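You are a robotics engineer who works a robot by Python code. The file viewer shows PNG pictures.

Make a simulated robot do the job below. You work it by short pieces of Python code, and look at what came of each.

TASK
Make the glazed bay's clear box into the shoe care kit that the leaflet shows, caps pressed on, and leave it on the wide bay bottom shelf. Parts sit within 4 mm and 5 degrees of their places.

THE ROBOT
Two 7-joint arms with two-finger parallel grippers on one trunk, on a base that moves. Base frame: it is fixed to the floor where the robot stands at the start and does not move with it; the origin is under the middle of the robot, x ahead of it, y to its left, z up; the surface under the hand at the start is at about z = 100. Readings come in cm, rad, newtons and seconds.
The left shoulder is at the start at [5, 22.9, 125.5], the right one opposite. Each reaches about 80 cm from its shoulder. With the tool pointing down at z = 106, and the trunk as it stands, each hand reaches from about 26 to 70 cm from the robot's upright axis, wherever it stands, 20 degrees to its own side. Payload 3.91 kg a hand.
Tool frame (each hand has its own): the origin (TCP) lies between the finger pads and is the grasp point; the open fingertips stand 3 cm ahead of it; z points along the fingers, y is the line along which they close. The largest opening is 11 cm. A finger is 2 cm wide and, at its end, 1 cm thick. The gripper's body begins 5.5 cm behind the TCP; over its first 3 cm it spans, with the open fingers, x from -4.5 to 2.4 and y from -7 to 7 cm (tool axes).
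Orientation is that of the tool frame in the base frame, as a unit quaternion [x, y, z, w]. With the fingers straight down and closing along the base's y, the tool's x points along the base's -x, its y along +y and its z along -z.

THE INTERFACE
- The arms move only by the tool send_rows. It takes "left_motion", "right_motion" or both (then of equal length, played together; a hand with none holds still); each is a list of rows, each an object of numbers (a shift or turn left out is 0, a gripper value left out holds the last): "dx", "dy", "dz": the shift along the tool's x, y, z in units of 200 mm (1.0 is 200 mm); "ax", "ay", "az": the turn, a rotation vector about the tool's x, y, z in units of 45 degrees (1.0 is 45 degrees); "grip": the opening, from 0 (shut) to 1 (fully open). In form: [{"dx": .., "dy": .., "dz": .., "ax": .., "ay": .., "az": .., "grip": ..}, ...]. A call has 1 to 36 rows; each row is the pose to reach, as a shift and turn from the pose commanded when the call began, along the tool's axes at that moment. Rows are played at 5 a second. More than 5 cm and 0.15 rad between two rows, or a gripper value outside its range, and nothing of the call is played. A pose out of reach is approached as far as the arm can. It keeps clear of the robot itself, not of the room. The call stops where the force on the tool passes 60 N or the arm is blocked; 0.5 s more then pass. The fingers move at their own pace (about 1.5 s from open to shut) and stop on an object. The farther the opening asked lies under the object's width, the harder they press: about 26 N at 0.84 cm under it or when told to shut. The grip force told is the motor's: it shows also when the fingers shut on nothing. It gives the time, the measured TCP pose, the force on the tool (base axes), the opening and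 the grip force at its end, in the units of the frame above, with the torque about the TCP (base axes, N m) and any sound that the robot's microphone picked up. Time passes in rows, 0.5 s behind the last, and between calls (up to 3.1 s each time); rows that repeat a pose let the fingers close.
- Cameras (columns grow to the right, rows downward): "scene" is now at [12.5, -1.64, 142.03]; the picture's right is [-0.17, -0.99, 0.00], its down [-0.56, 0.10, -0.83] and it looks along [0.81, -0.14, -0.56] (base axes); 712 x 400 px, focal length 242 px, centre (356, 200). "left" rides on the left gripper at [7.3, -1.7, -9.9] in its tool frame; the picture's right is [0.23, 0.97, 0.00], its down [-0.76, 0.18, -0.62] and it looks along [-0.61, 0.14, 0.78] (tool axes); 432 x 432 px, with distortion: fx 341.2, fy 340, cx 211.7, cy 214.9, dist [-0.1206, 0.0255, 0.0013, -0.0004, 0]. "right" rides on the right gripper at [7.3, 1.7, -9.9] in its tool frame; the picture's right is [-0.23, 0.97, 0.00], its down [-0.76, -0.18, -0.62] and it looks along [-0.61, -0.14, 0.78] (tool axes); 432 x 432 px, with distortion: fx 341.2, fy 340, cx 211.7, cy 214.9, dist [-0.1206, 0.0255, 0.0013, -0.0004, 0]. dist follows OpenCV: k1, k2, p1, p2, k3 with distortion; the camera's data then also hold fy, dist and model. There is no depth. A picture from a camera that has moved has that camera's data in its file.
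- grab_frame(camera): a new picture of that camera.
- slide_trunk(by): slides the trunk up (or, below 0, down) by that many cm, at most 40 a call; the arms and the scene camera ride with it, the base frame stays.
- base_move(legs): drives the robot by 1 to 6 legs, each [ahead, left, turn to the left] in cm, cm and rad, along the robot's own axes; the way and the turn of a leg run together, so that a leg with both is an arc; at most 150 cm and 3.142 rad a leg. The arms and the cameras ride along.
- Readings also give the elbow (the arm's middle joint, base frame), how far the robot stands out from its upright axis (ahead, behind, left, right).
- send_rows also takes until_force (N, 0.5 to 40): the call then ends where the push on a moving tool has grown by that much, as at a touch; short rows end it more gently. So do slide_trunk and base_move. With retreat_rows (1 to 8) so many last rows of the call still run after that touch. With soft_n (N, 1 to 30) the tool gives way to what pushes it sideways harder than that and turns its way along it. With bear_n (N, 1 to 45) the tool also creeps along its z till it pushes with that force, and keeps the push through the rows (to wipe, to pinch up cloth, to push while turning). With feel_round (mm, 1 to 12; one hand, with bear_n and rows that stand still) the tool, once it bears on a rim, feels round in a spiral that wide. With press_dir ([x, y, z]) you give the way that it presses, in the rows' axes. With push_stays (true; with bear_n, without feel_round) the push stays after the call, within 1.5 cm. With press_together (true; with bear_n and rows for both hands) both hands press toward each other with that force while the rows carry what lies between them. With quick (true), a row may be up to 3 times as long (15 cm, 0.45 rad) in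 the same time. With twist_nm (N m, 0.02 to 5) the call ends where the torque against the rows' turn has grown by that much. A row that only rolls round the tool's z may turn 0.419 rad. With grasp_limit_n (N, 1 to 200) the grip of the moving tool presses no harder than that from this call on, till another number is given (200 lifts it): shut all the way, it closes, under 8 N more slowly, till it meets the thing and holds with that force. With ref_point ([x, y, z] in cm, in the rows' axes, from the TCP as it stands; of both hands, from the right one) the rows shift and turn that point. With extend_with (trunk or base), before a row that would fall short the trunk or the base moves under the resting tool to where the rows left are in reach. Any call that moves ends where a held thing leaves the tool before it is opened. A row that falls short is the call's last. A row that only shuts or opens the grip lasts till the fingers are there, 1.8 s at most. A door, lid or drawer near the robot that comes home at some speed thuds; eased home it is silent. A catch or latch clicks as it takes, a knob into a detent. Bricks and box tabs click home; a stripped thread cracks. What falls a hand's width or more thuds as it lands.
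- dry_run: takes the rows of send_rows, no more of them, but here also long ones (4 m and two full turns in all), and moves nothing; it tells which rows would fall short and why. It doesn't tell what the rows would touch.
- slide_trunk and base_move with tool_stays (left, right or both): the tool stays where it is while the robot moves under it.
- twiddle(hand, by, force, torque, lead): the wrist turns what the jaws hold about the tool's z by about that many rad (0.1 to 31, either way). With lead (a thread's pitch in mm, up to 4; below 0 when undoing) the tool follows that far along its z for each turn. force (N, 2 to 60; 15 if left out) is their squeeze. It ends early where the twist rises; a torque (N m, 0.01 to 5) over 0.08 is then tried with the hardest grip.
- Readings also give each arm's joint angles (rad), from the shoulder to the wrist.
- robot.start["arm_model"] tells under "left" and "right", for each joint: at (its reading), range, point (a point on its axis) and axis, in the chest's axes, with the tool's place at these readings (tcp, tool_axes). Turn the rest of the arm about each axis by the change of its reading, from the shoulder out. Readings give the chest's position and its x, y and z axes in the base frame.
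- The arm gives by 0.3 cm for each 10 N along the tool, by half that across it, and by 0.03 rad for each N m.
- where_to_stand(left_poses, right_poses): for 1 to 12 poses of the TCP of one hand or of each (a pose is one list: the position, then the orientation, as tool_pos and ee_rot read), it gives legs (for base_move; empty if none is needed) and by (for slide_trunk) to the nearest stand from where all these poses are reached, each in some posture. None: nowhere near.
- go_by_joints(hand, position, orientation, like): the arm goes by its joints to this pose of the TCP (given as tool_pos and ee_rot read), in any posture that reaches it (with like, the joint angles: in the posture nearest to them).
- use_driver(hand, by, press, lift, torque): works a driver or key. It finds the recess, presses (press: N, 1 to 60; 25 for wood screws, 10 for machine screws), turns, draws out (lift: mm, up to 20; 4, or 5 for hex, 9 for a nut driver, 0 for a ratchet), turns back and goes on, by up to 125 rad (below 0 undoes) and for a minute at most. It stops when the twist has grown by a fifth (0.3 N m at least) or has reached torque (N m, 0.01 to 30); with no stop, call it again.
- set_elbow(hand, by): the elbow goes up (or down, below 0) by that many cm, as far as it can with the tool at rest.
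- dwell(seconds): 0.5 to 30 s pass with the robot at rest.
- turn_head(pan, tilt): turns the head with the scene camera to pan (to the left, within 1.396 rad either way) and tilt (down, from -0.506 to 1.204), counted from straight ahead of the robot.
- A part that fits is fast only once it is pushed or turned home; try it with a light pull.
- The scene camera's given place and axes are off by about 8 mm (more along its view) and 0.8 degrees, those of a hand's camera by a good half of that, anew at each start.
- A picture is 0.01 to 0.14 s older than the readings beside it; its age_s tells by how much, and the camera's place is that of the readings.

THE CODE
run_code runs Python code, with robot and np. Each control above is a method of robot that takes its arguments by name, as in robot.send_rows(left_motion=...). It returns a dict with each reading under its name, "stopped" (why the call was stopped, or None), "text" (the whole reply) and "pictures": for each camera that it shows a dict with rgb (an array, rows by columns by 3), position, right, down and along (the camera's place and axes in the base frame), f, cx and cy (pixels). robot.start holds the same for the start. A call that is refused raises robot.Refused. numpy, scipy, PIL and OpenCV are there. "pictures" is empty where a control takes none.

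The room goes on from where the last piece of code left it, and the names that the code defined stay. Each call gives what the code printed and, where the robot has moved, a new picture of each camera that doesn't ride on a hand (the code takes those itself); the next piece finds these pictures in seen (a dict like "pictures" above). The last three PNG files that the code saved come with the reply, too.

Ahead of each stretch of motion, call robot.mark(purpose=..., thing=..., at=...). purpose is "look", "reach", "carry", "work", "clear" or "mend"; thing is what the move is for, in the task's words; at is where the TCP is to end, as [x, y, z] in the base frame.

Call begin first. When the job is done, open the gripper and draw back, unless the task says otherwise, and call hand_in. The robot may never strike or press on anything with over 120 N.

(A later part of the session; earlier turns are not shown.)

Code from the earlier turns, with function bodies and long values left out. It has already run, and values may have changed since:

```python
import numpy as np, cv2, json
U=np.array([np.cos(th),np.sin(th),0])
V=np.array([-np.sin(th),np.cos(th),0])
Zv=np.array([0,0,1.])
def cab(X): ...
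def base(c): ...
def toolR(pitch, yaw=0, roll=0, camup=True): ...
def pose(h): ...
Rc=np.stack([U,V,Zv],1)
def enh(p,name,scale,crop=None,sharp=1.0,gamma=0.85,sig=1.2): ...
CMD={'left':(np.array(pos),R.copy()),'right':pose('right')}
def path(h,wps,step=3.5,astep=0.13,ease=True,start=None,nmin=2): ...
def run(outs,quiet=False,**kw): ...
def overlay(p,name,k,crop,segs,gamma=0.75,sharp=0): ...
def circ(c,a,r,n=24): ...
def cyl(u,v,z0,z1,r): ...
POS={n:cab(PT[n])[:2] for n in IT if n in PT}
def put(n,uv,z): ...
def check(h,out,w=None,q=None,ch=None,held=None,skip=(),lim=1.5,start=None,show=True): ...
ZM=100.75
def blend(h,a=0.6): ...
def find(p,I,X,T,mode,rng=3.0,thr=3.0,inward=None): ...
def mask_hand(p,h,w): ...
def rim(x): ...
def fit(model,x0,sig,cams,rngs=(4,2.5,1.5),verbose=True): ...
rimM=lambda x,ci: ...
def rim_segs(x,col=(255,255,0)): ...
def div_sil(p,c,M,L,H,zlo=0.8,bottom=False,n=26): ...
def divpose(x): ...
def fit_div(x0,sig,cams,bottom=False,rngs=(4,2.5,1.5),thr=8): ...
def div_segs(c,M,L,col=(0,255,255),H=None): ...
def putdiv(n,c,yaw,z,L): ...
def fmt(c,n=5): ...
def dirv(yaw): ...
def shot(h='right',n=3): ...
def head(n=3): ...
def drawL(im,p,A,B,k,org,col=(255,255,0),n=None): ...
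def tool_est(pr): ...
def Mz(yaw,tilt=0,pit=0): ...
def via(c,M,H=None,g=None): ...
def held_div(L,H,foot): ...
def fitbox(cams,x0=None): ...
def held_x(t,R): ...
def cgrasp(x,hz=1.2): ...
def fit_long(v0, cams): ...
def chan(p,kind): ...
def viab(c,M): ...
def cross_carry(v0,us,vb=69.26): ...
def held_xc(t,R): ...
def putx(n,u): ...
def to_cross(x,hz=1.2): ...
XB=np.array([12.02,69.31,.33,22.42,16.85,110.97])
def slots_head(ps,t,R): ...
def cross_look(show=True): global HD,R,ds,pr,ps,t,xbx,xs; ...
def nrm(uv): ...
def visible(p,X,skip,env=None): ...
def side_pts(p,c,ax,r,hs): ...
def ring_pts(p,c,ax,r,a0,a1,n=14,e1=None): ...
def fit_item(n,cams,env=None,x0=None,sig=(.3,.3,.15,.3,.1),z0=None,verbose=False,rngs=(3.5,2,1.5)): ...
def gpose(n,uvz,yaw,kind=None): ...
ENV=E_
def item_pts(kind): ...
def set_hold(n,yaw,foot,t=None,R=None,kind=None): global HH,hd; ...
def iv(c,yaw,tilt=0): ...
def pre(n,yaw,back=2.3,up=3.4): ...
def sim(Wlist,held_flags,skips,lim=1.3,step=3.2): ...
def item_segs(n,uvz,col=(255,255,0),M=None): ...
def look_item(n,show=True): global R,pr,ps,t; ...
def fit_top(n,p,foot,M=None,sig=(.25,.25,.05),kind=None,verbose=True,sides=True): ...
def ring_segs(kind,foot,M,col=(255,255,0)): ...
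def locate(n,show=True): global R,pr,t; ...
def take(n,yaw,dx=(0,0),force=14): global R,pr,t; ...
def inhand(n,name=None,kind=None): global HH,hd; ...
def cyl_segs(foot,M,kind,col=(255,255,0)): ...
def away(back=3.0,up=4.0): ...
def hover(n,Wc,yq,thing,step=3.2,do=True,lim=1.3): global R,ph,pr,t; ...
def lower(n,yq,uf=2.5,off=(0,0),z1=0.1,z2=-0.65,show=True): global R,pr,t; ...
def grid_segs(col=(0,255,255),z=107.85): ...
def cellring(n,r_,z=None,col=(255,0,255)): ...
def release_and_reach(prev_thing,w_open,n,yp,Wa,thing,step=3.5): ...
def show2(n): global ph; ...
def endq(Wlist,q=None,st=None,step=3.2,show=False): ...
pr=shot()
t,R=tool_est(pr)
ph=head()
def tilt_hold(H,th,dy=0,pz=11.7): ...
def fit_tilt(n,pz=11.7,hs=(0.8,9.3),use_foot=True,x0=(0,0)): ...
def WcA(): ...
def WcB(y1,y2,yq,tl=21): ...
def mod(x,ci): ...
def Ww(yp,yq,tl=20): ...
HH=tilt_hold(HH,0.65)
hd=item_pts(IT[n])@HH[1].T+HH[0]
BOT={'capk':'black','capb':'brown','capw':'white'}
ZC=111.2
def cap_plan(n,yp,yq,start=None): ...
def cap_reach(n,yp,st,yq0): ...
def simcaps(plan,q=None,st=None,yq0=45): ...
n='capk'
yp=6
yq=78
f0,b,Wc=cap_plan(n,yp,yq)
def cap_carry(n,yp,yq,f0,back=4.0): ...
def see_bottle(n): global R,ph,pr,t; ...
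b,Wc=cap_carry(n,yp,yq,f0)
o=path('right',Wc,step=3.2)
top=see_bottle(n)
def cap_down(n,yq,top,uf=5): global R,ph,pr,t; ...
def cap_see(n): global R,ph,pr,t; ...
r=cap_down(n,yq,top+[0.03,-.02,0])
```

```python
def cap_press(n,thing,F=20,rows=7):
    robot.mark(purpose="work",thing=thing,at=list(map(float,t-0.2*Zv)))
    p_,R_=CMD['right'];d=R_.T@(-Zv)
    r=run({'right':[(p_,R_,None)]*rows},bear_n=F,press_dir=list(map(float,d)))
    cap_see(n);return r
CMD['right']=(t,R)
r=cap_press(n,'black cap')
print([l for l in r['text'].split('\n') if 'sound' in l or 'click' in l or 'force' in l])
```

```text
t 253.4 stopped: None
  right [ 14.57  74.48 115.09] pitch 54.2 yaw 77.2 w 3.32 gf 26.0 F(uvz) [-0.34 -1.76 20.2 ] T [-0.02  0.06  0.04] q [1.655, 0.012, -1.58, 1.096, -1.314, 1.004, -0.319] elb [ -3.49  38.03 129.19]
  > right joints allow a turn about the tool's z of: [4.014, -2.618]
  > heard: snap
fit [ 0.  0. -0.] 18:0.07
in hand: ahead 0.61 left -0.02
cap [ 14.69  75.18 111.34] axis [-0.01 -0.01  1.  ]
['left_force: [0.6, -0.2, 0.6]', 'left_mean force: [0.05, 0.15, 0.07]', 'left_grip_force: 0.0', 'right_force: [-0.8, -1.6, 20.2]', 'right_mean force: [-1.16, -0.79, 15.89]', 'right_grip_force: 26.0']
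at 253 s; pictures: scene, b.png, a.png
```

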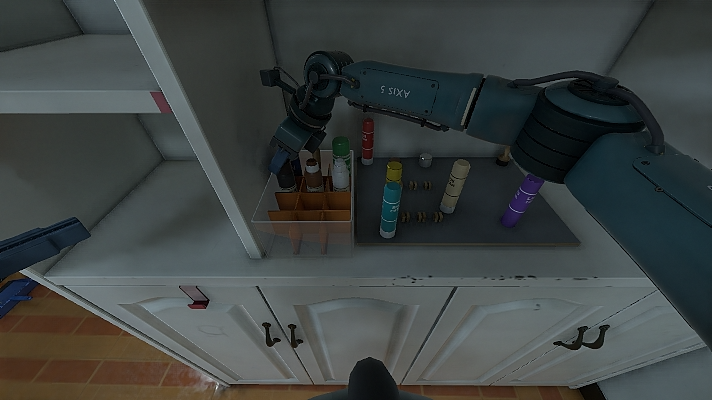

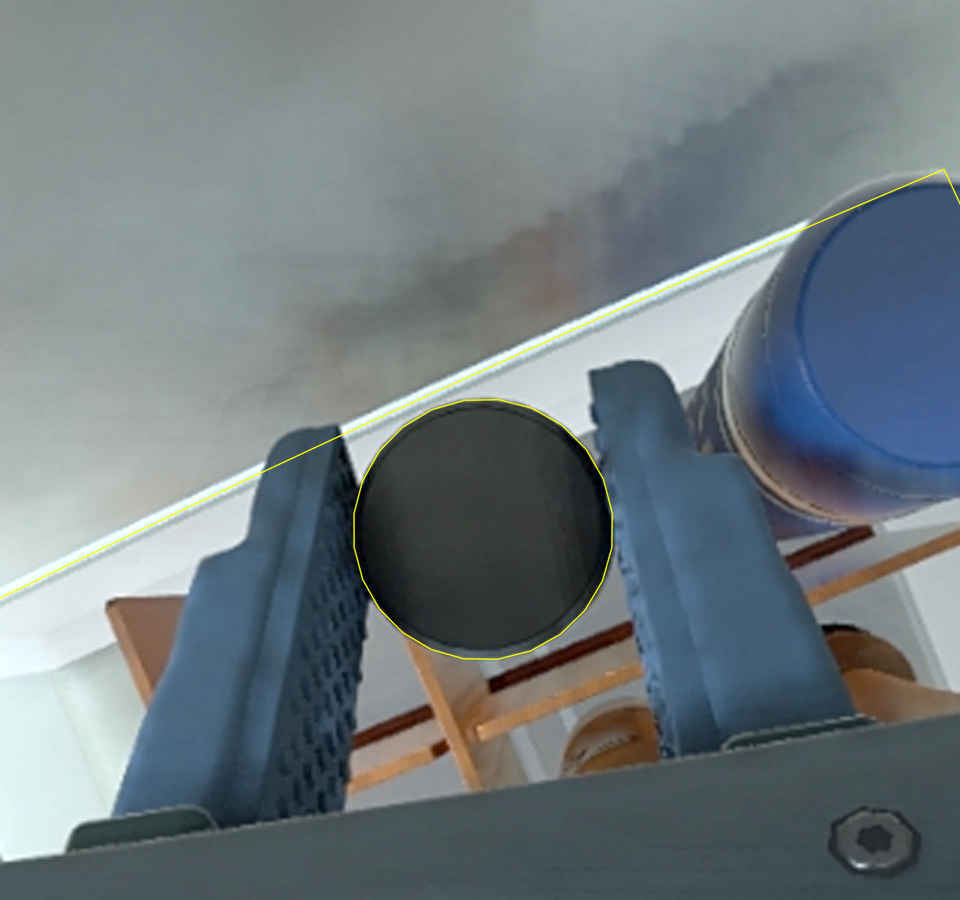

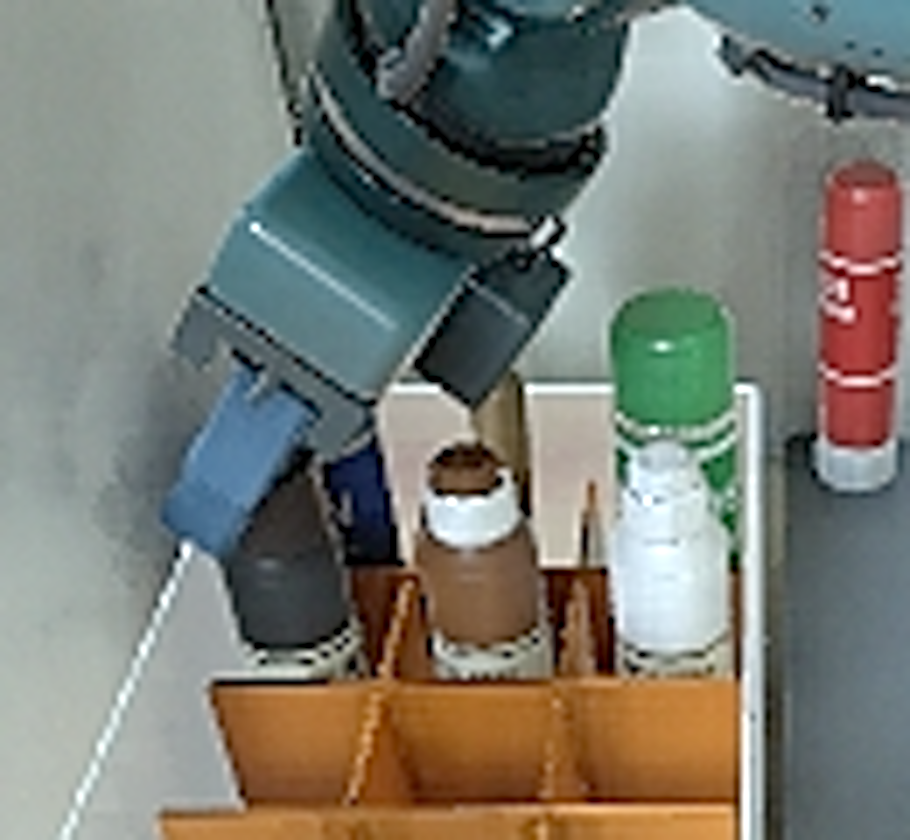

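```python
def capped(n,uv):
    m=BOT[n];POS[m]=np.array(uv[:2]);POS[n]=np.array(uv[:2]);put(m,uv,100.3);ENV[m].append(cyl(uv[0],uv[1],111.2,114.15,1.68));ENV.pop(n,None)
capped('capk',[14.66,75.22]);CMD['right']=(t,R)
n='capb';yp=25;yq=55;f0=np.array([*POS[n],ZM])
Wa=[away(1.8,3.4),([14.2,67,120.0],toolR(47,72),3.75),([17.5,57.5,120],toolR(46,55),4.6),([23.5,50.5,116],toolR(52,34)),([26.8,48,111],toolR(55,26)),pre(n,yp,2.0,3.6)[:2]]
o=path('right',Wa,step=3.5);q=check('right',o,w=3.75)
T_,R_=gpose(n,f0,yp);o2=path('right',[(T_,R_)],start=o[-1][:2]);q=check('right',o2,q=q,start=o[-1][:2],w=4.6,skip=[n])
set_hold(n,yp,f0);b,Wc=cap_carry(n,yp,yq,f0);o3=path('right',Wc,step=3.2,start=o2[-1][:2]);q=check('right',o3,q=q,start=o2[-1][:2],w=3.3,held=hd,skip=[n],lim=1.3)
```

```text
13 rows, ik err 0.01 q end [ 1.63  0.42 -1.79  1.16 -1.66  0.83  0.39] elb [ -5.67  25.53 128.07] q4 1.11..1.55 q5 -1.66..-1.29 q6 0.83..1.04 q7 -0.32..0.39
    fing-black 0.2@0, fing-blue 0.5@0, fing-partL 1.3@0
3 rows, ik err 0.02 q end [ 1.55  0.34 -1.79  1.   -1.64  0.78  0.31] elb [ -4.82  28.08 125.74] q4 1.00..1.14 q5 -1.66..-1.64 q6 0.78..0.83 q7 0.31..0.38
    fing-mat 0.5@2, fing-counter 1.1@2
12 rows, ik err 0.01 q end [ 1.84  0.33 -1.68  1.59 -1.52  0.95  0.36] elb [ -5.72  28.44 134.46] q4 1.02..1.72 q5 -1.74..-1.52 q6 0.73..0.95 q7 0.32..0.47
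    held-mat 0.8@0, fore-shelf 1.1@11
at 253 s; pictures: none, as the robot has not moved
```

```python
x=release_and_reach('black cap',3.75,n,yp,Wa,'brown cap')
overlay(pr,'c.png',4,(60,60,330,290),cyl_segs(base([*(POS[n]+x[:2]),ZM]),Rc,'cap'))
```

```text
t 258.0 stopped: None
  right [ 28.05  48.4  107.07] pitch 56.0 yaw 24.8 w 4.64 gf 0.0 F(uvz) [0.45 0.23 0.1 ] T [0.01 0.02 0.02] q [1.609, 0.415, -1.78, 1.147, -1.676, 0.845, 0.377] elb [ -5.31  25.68 127.28]
  > right joints allow a turn about the tool's z of: [2.618, -3.316]
fit [-0.06 -0.17  0.02] 39:0.31
at 258 s; pictures: scene, a.png, b.png, c.png
```

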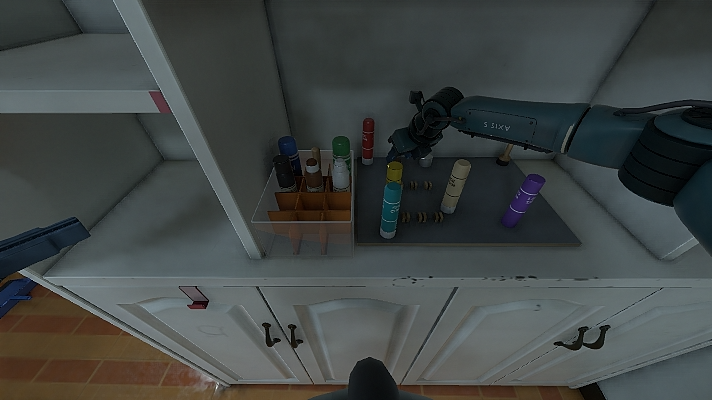

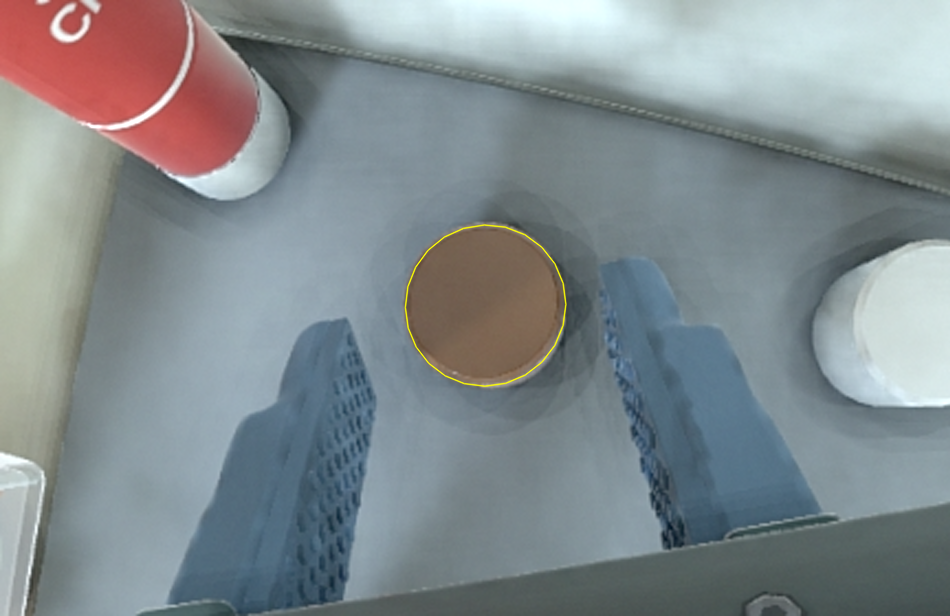

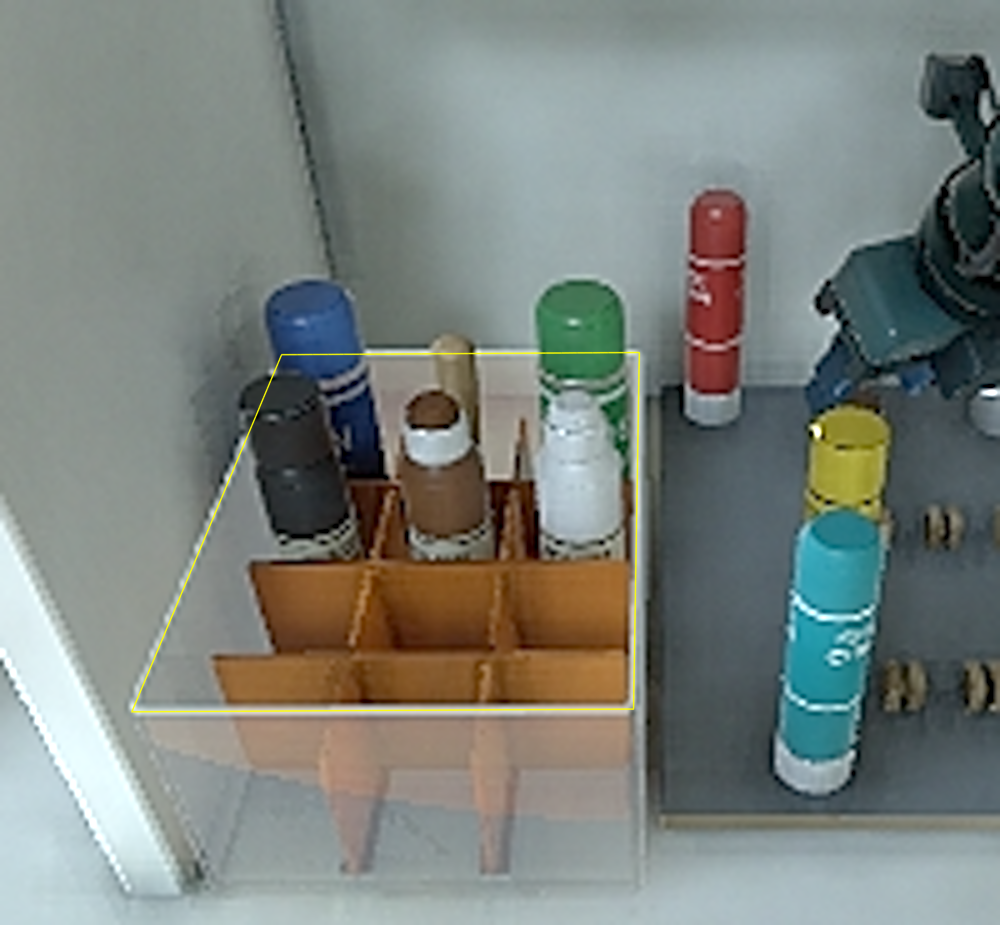

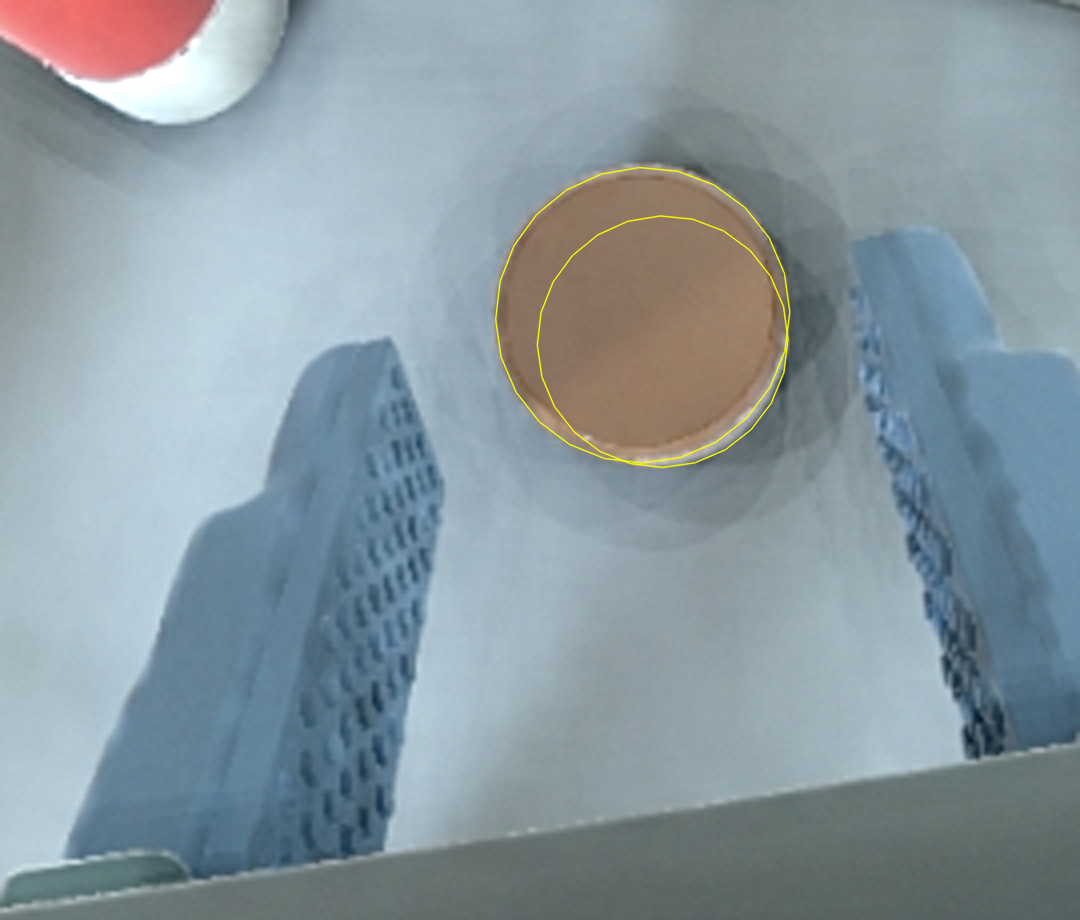

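```python
CMD['right']=pose('right')
x=locate(n)
take(n,yp,x[:2]*.9,force=35)
print(cab(t))
yq=66
b,Wc=cap_carry(n,yp,yq,f0)
o=path('right',Wc,step=3.2);q=check('right',o,held=hd,lim=1.3)
```

```text
fit [-0.06 -0.17  0.02] 39:0.29
t 259.6 stopped: None
  right [ 29.41  48.8  104.38] pitch 54.7 yaw 24.3 w 3.25 gf 26.2 F(uvz) [0.14 0.25 0.6 ] T [ 0.   -0.01  0.06] q [1.546, 0.36, -1.777, 1.042, -1.684, 0.784, 0.344] elb [ -4.7   27.23 125.46]
  > right joints allow a turn about the tool's z of: [2.618, -3.316]
fit [ 0.12 -0.09 -0.05] 16:0.15
in hand: ahead 0.97 left -0.02
[ 29.48  48.87 104.39]
12 rows, ik err 0.01 q end [ 1.78  0.36 -1.62  1.53 -1.4   0.97  0.03] elb [ -5.32  27.7  132.65] q4 1.06..1.68 q5 -1.73..-1.40 q6 0.73..0.97 q7 0.03..0.47
    held-mat 0.8@0
at 260 s; pictures: scene, a.png, b.png
```

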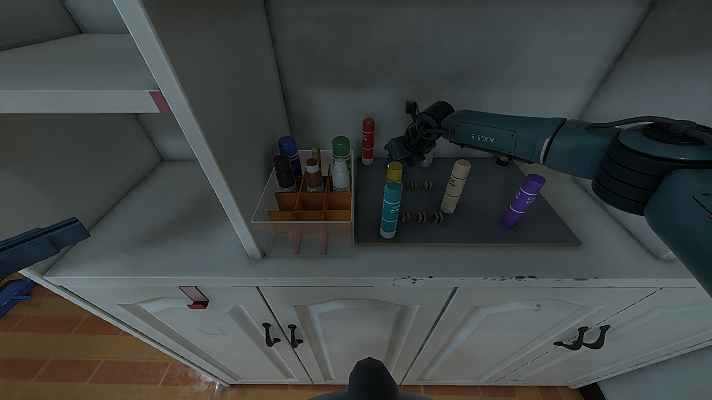

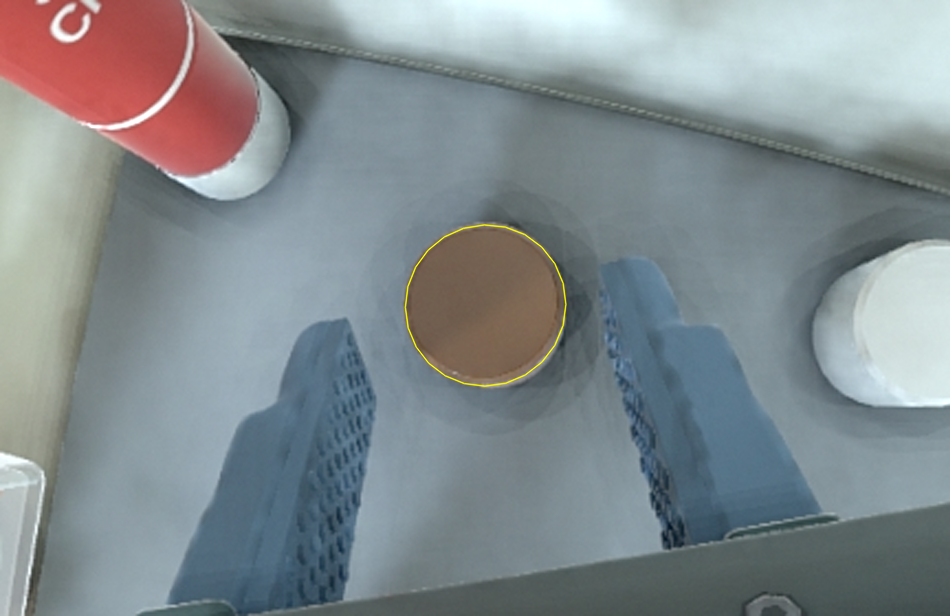

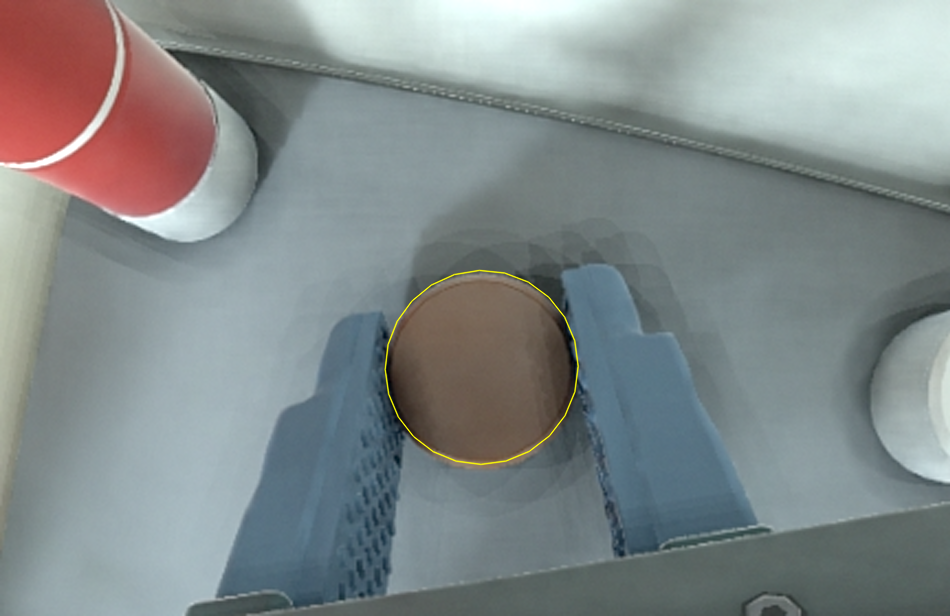

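```python
robot.mark(purpose="carry",thing="brown cap",at=list(map(float,base(iv(b,yq)[0]))))
r=run({'right':o});blend('right',.5)
top=see_bottle(n)
```

```text
t 262.4 stopped: None
  right [ 12.44  64.67 118.72] pitch 53.7 yaw 65.4 w 3.26 gf 25.6 F(uvz) [-0.11  0.39  0.2 ] T [0.   0.   0.01] q [1.778, 0.363, -1.625, 1.548, -1.41, 0.962, 0.044] elb [ -5.57  27.5  132.95]
  > right joints allow a turn about the tool's z of: [3.84, -2.967]
fit [-0.07  0.02  0.01] 19:0.15
in hand: ahead 0.90 left -0.00
fit [ 0.07 -0.01 -0.  ] 39:0.31
bottle [ 14.93  69.36 100.3 ] top by tool [ 14.95  69.36 112.7 ] cap [ 12.96  65.6  115.1 ] axis [-0.01 -0.02  1.  ]
at 262 s; pictures: scene, b.png, a.png
```

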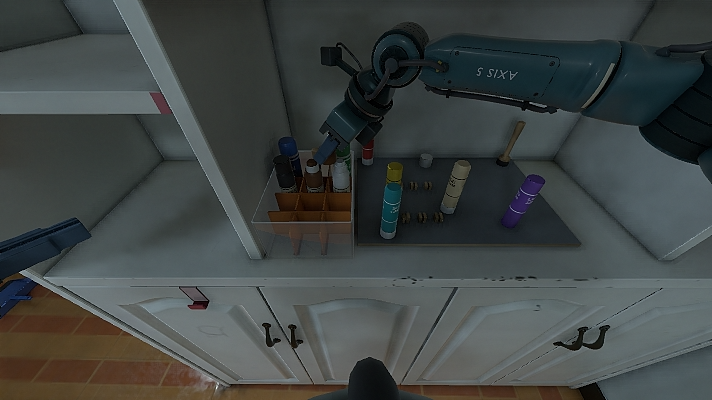

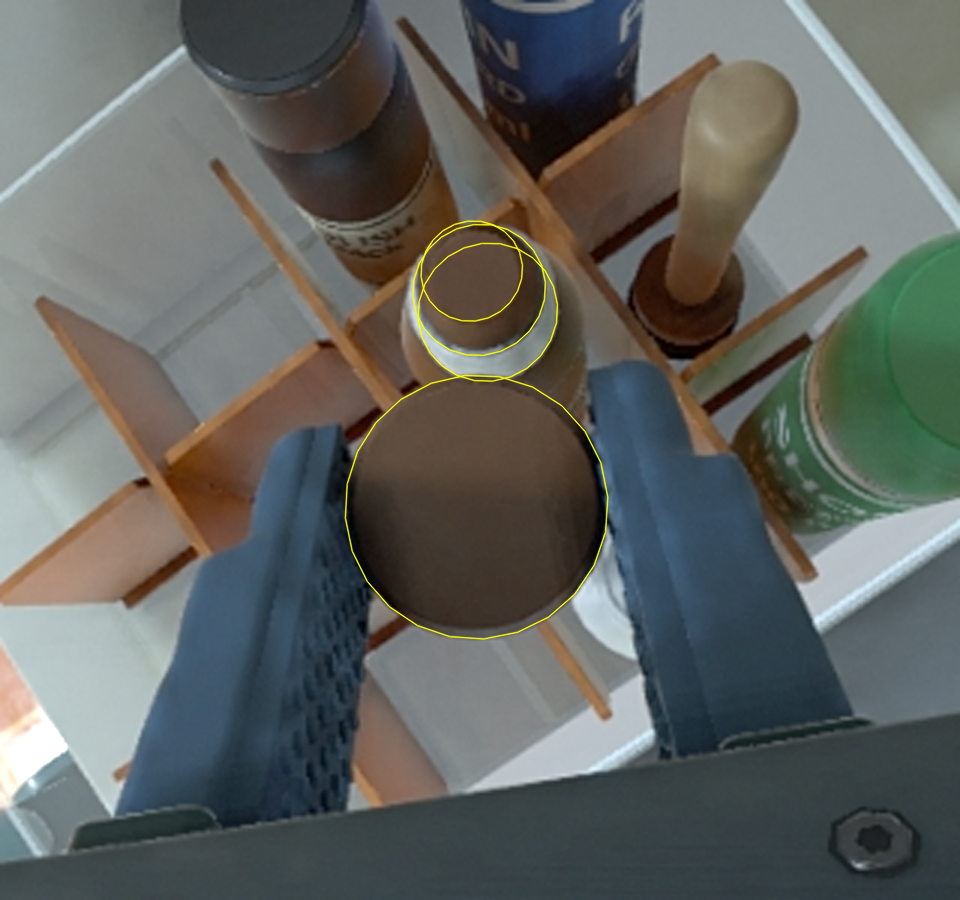

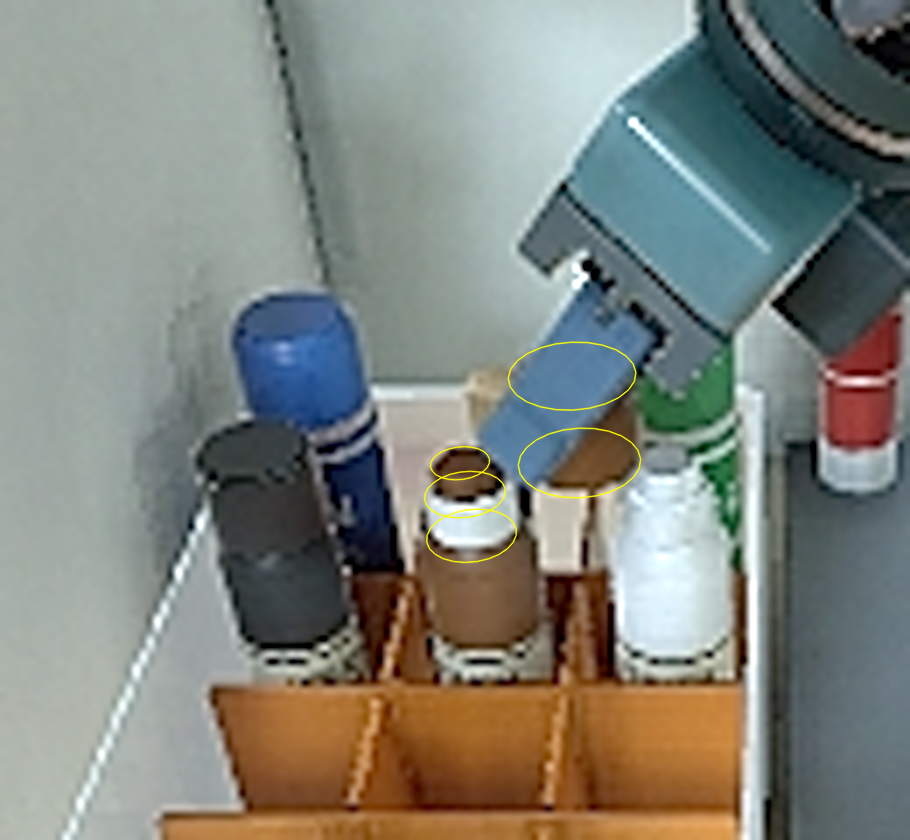

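```python
r=cap_down(n,yq,top)
if cab(t+R@HH[0])[2]<111.7:
    CMD['right']=(t,R);r=cap_press(n,'brown cap')
```

```text
t 266.0 stopped: stopped in row 10 (right hand): the force on the tool changed by as much as was asked; the commanded pose now lies on the row's line, as far along as the tool got
  right [ 14.67  68.56 116.51] pitch 54.7 yaw 65.5 w 3.26 gf 26.2 F(uvz) [ 0.54 -0.06  0.9 ] T [ 0.01 -0.01  0.  ] q [1.73, 0.209, -1.635, 1.361, -1.417, 0.958, 0.002] elb [ -3.93  31.92 131.3 ]
  > right joints allow a turn about the tool's z of: [3.84, -2.967]
  > stopped in row 10 (right hand): the force on the tool changed by as much as was asked; the commanded pose now lies on the row's line, as far along as the tool got
fit [-0.01 -0.02  0.01] 15:0.16
in hand: ahead 0.89 left -0.02
cap [ 15.05  69.37 112.9 ] axis [-0.  0.  1.]
at 266 s; pictures: scene, b.png, a.png
```

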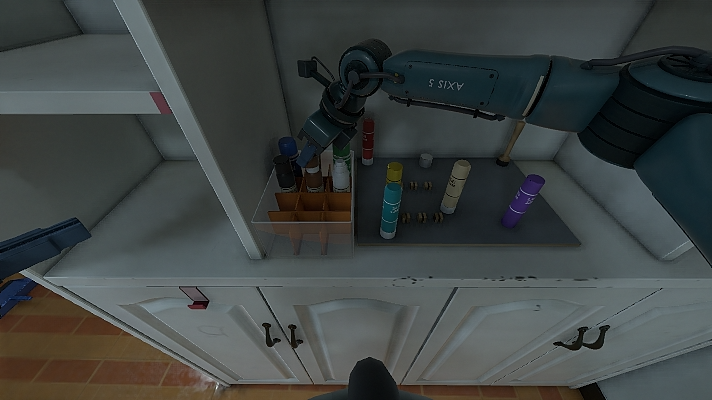

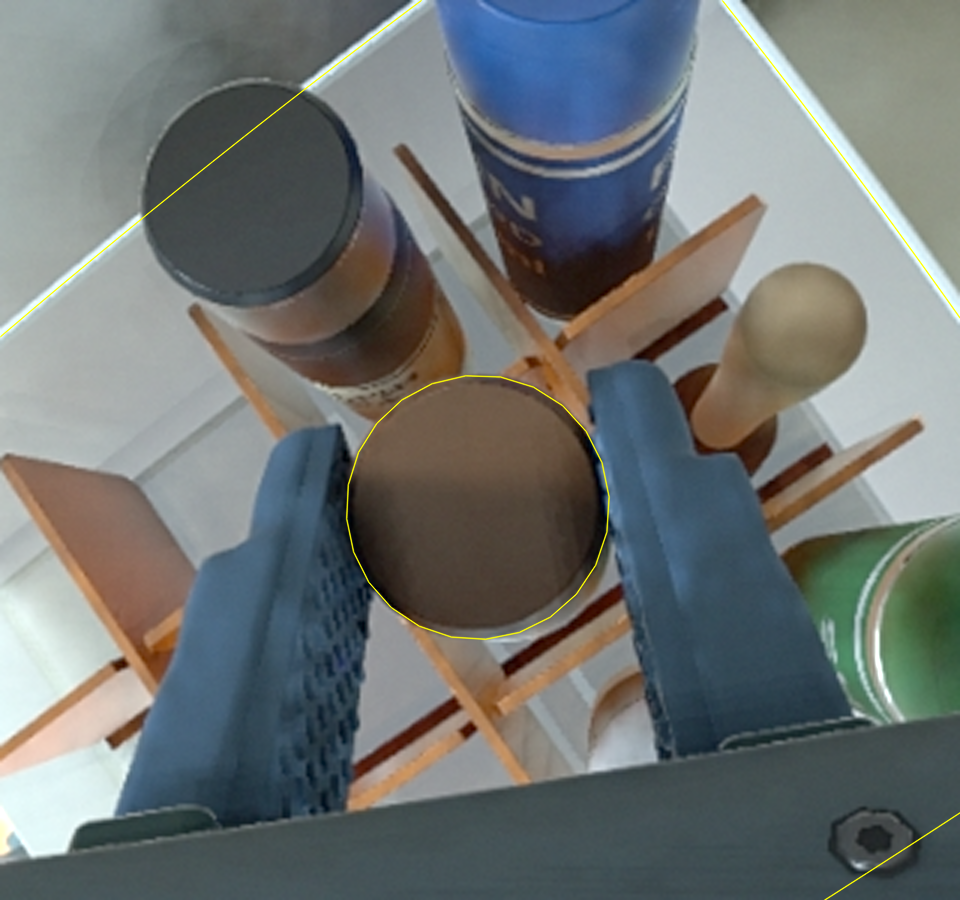

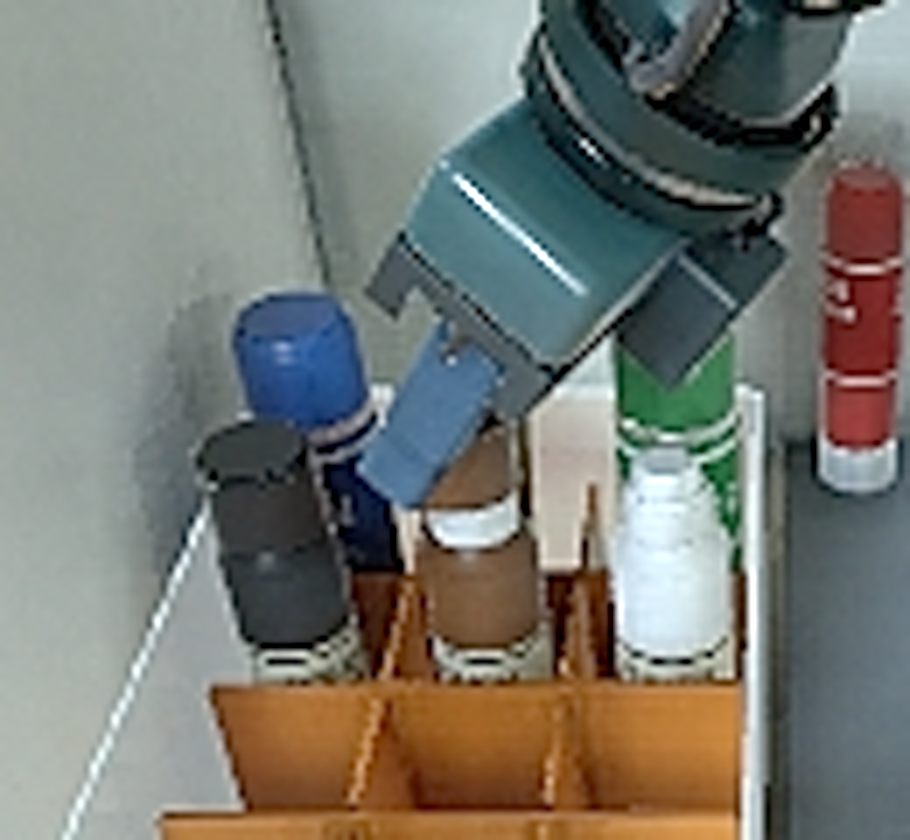

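```python
ph=head(8);fb=base([14.93,69.36,100.5])
overlay(ph,'a.png',16,(290,140,340,195),cyl_segs(t+R@HH[0],R@HH[1],'cap')[:24]+ring_segs('polish',fb,Rc,(255,0,255)))
enh(ph,'c.png',16,(290,140,340,195),0,.75)
tc,Rt=pr['tool']
overlay(pr,'b.png',7,(160,110,290,240),cyl_segs(tc+Rt@HH[0],Rt@HH[1],'cap')+[(a,b_,(255,0,255)) for z_,r_ in((10,1.8),(6.8,1.82),(2,1.82),(0,1.82)) for a,b_ in circ(fb+z_*Zv,Zv,r_)])
```

```text
at 266 s; pictures: a.png, c.png, b.png
```

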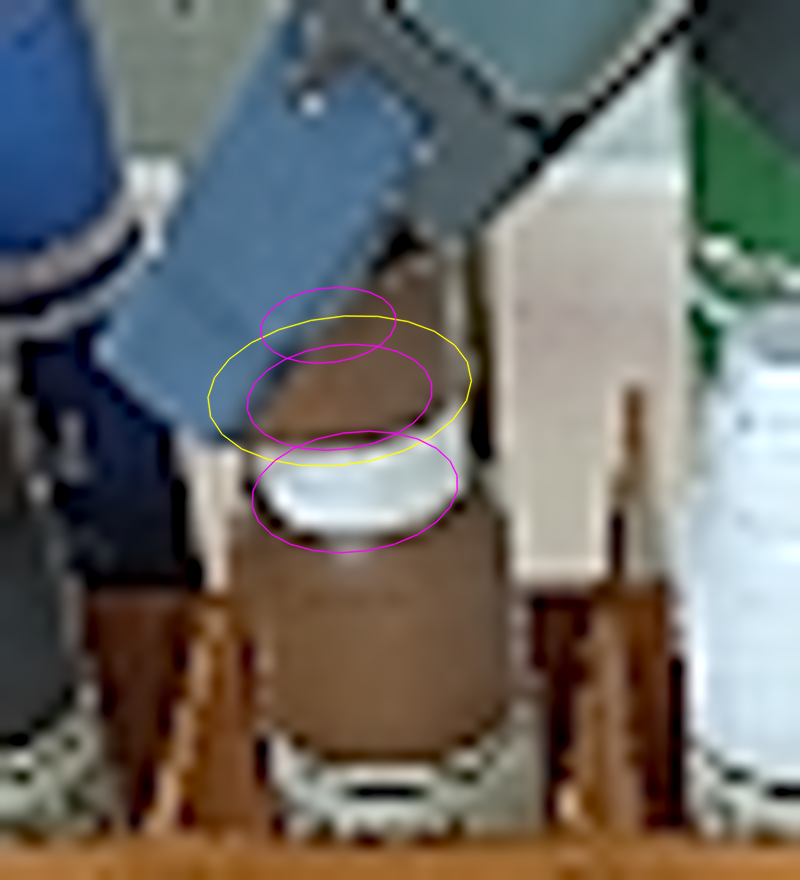

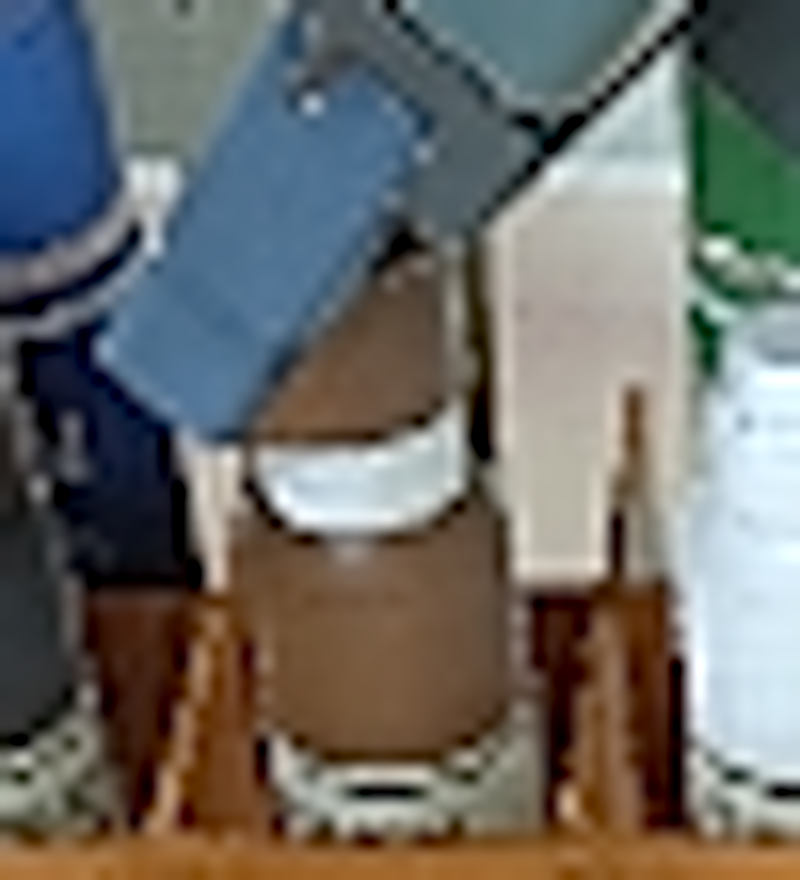

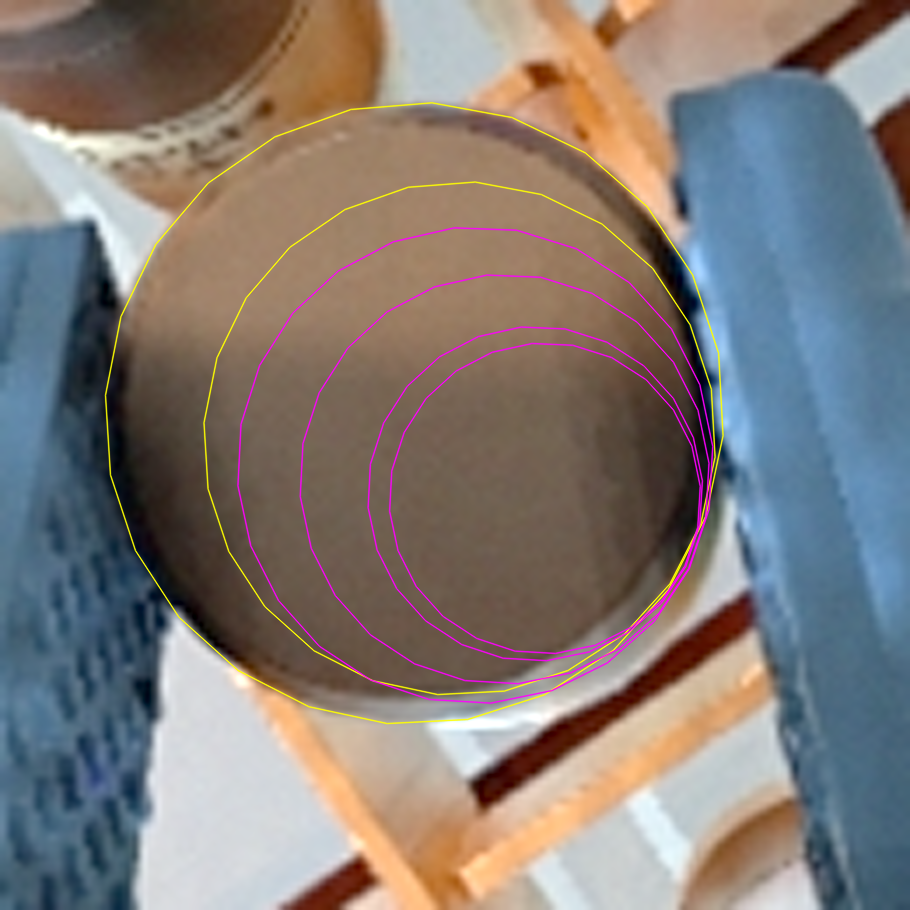

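```python
robot.mark(purpose="mend",thing="brown cap",at=list(map(float,t-1.5*Zv)))
CMD['right']=(t,R);c=cab(t+R@HH[0]);d=np.array([-.13,-.18,0])
o=path('right',[iv(c+[0,0,.25]+.3*d,yq),iv(c+[0,0,.25]+d,yq)],step=0.2,ease=False)
o+=path('right',[iv([c[0]+d[0],c[1]+d[1],110.8],yq)],step=0.25,ease=False,start=o[-1][:2])
r=run({'right':o},until_force=5);blend('right',.5);cap_see(n)
if cab(t+R@HH[0])[2]<111.75:
    CMD['right']=(t,R);r=cap_press(n,'brown cap')
```

```text
t 269.2 stopped: stopped in row 13 (right hand): the force on the tool changed by as much as was asked; the commanded pose now lies on the row's line, as far along as the tool got
  right [ 14.55  68.41 115.03] pitch 54.7 yaw 65.5 w 3.26 gf 26.4 F(uvz) [ 1.   -0.24  1.  ] T [ 0.05 -0.03 -0.04] q [1.707, 0.218, -1.649, 1.379, -1.442, 0.934, 0.009] elb [ -4.09  31.94 130.78]
  > right joints allow a turn about the tool's z of: [3.84, -2.967]
  > stopped in row 13 (right hand): the force on the tool changed by as much as was asked; the commanded pose now lies on the row's line, as far along as the tool got
fit [-0.   -0.01  0.01] 16:0.29
in hand: ahead 0.89 left -0.03
cap [ 14.94  69.21 111.37] axis [-0. -0.  1.]
t 270.8 stopped: None
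  right [ 14.41  68.2  114.81] pitch 53.8 yaw 64.8 w 3.26 gf 25.6 F(uvz) [-0.5  -1.18 20.  ] T [ 0.08 -0.02 -0.05] q [1.7, 0.225, -1.651, 1.389, -1.456, 0.913, 0.016] elb [ -4.01  31.66 130.84]
  > right joints allow a turn about the tool's z of: [3.84, -2.967]
  > heard: snap
fit [ 0.01  0.01 -0.  ] 16:0.16
in hand: ahead 0.89 left -0.01
cap [ 14.93  69.12 111.2 ] axis [-0.01 -0.01  1.  ]
at 271 s; pictures: scene, b.png, a.png
```

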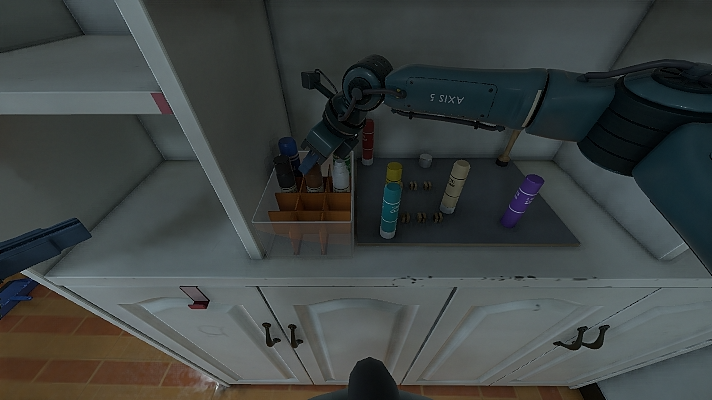

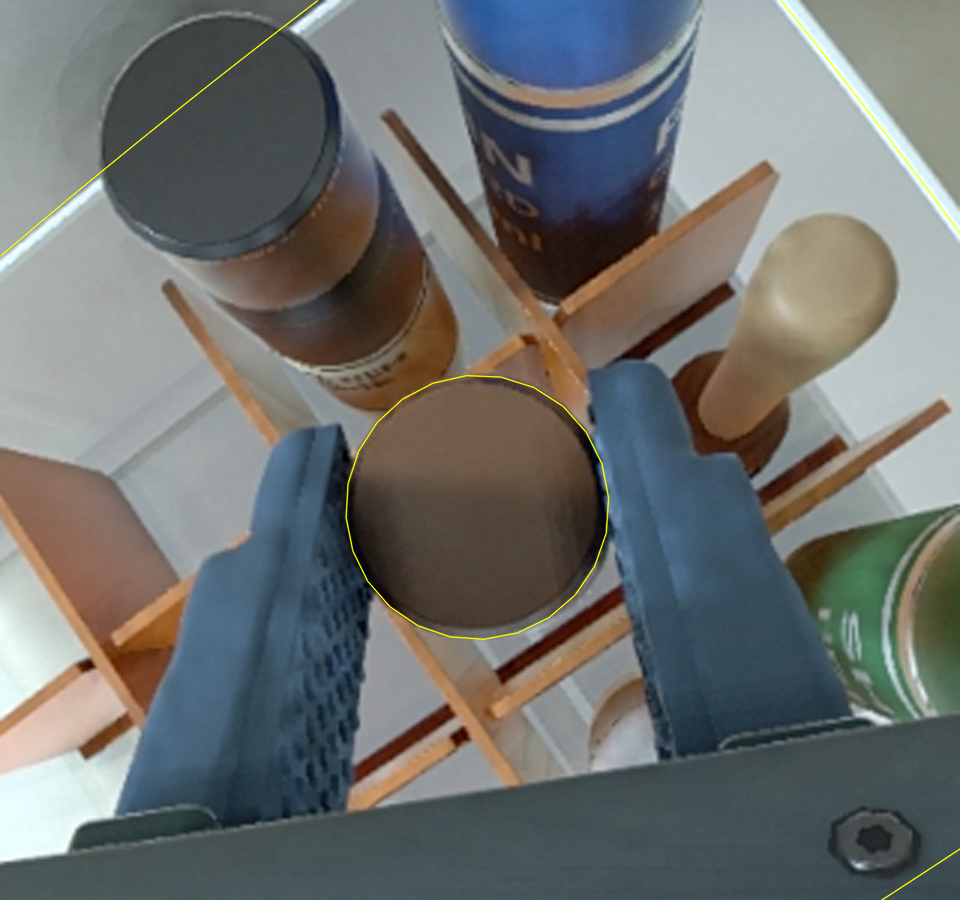

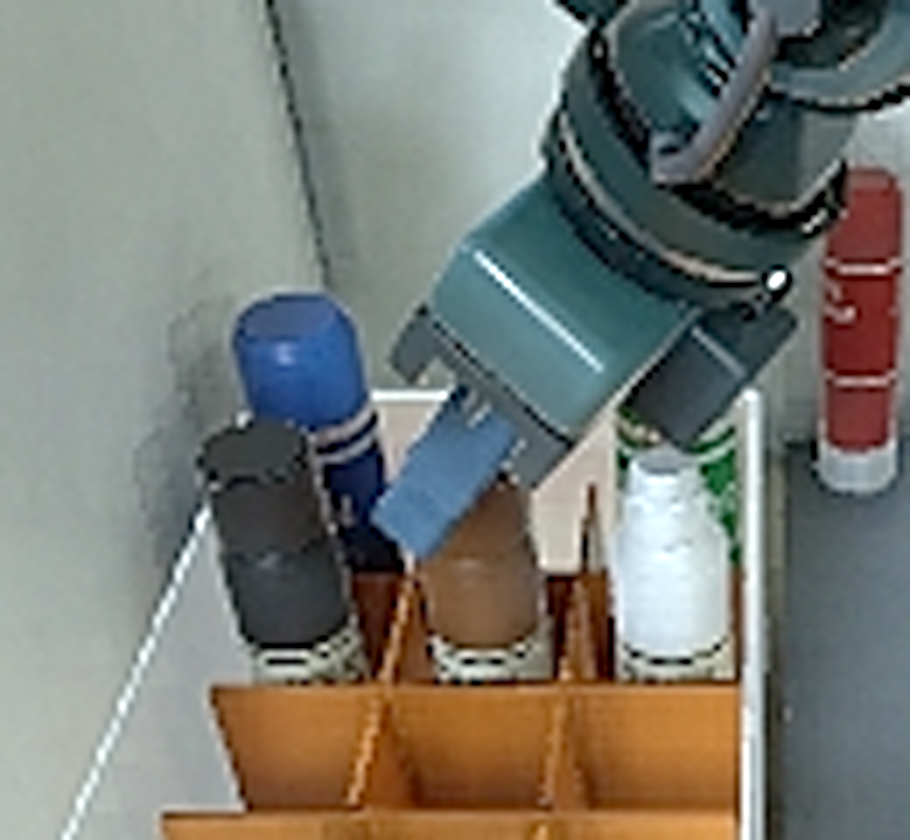

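```python
g=robot.grab_frame(camera='right'); print(g['text'][:1500])
```

```text
taken
at 271 s; pictures: none, as the robot has not moved
```

```python
def uncap_and_reach(prev_thing,n,yp,Wfun,thing,w_open=3.8,step=3.5):
    robot.mark(purpose="clear",thing=prev_thing,at=list(map(float,t+3*Zv)))
    p_,R_=CMD['right'];r=run({'right':[(p_+.25*Zv,R_,w_open),(p_+.7*Zv,R_,w_open)]});CMD['right']=pose('right')
    Wa=Wfun();o=path('right',Wa,step=step);check('right',o,lim=1.0)
    robot.mark(purpose="reach",thing=thing,at=list(map(float,base(gpose(n,[*POS[n],ZM],yp)[0]))))
    r=run({'right':o});blend('right',.6)
    x=locate(n)
    ph=head();overlay(ph,'b.png',5,(225,80,425,265),rim_segs(XB))
    return x
capped('capb',[14.88,69.22]);CMD['right']=(t,R)
n='capw';yp=15;yq=24;f0=np.array([*POS[n],ZM])
Wf=lambda:[away(1.8,3.4),([15,60.5,120.0],toolR(47,60),3.8),([20,50,119.5],toolR(48,44),4.6),([25.5,42,115],toolR(53,24)),([28.6,39.5,110.8],toolR(55,16)),pre(n,yp,2.0,3.6)[:2]]
o=path('right',Wf(),step=3.5);q=check('right',o,w=3.8)
T_,R_=gpose(n,f0,yp);o2=path('right',[(T_,R_)],start=o[-1][:2]);q=check('right',o2,q=q,start=o[-1][:2],w=4.6,skip=[n])
set_hold(n,yp,f0)
for yq in (24,32):
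    b,Wc=cap_carry(n,yp,yq,f0);Wc[2]=iv([23,48,115.5],yp+3,13);Wc[3]=iv([14.5,56.5,116.4],yq-2,12);o3=path('right',Wc,step=3.2,start=o2[-1][:2]);q3=check('right',o3,q=q,start=o2[-1][:2],w=3.3,held=hd,skip=[n],lim=1.3)
    o4=path('right',[iv(b+[0,0,3.4],yq),iv(b,yq)],start=o3[-1][:2]);check('right',o4,q=q3,start=o3[-1][:2],w=3.8,skip=[n,'white'],lim=1.3)
```

```text
13 rows, ik err 0.02 q end [ 1.63  0.54 -1.8   1.14 -1.69  0.84  0.43] elb [ -7.    22.17 128.02] q4 1.14..1.61 q5 -1.69..-1.43 q6 0.84..0.94 q7 0.02..0.43
    fing-brown 0.2@0, fing-green 1.5@2
3 rows, ik err 0.02 q end [ 1.55  0.45 -1.79  0.97 -1.66  0.78  0.35] elb [ -5.84  24.67 125.75] q4 0.97..1.12 q5 -1.68..-1.66 q6 0.78..0.83 q7 0.35..0.42
    fing-mat 0.5@2, fing-counter 1.1@2, fing-back 1.4@2
13 rows, ik err 0.01 q end [ 1.9   0.35 -1.72  1.8  -1.84  1.16  1.14] elb [ -6.31  27.71 136.39] q4 0.99..1.92 q5 -2.06..-1.66 q6 0.80..1.16 q7 0.36..1.18
    held-mat 0.8@0
4 rows, ik err 0.01 q end [ 1.82  0.26 -1.76  1.62 -1.87  1.09  1.07] elb [ -4.94  30.32 133.97] q4 1.61..1.75 q5 -1.87..-1.80 q6 1.09..1.16 q7 1.02..1.11
    fing-brown 0.7@3, fore-shelf 0.8@1, fing-box 0.9@3, fing-green 1.1@2
13 rows, ik err 0.02 q end [ 1.9   0.4  -1.73  1.8  -1.78  1.07  0.95] elb [ -6.79  26.12 136.19] q4 0.99..1.91 q5 -2.01..-1.66 q6 0.80..1.07 q7 0.35..1.00
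    held-mat 0.8@0, fore-shelf 1.3@12
4 rows, ik err 0.02 q end [ 1.82  0.3  -1.77  1.62 -1.81  1.01  0.89] elb [ -5.18  29.22 133.91] q4 1.61..1.75 q5 -1.81..-1.73 q6 1.01..1.07 q7 0.85..0.93
    fing-brown 0.7@3, fore-shelf 0.8@1, fing-green 0.8@2, fing-box 0.9@3
at 271 s; pictures: none, as the robot has not moved
```

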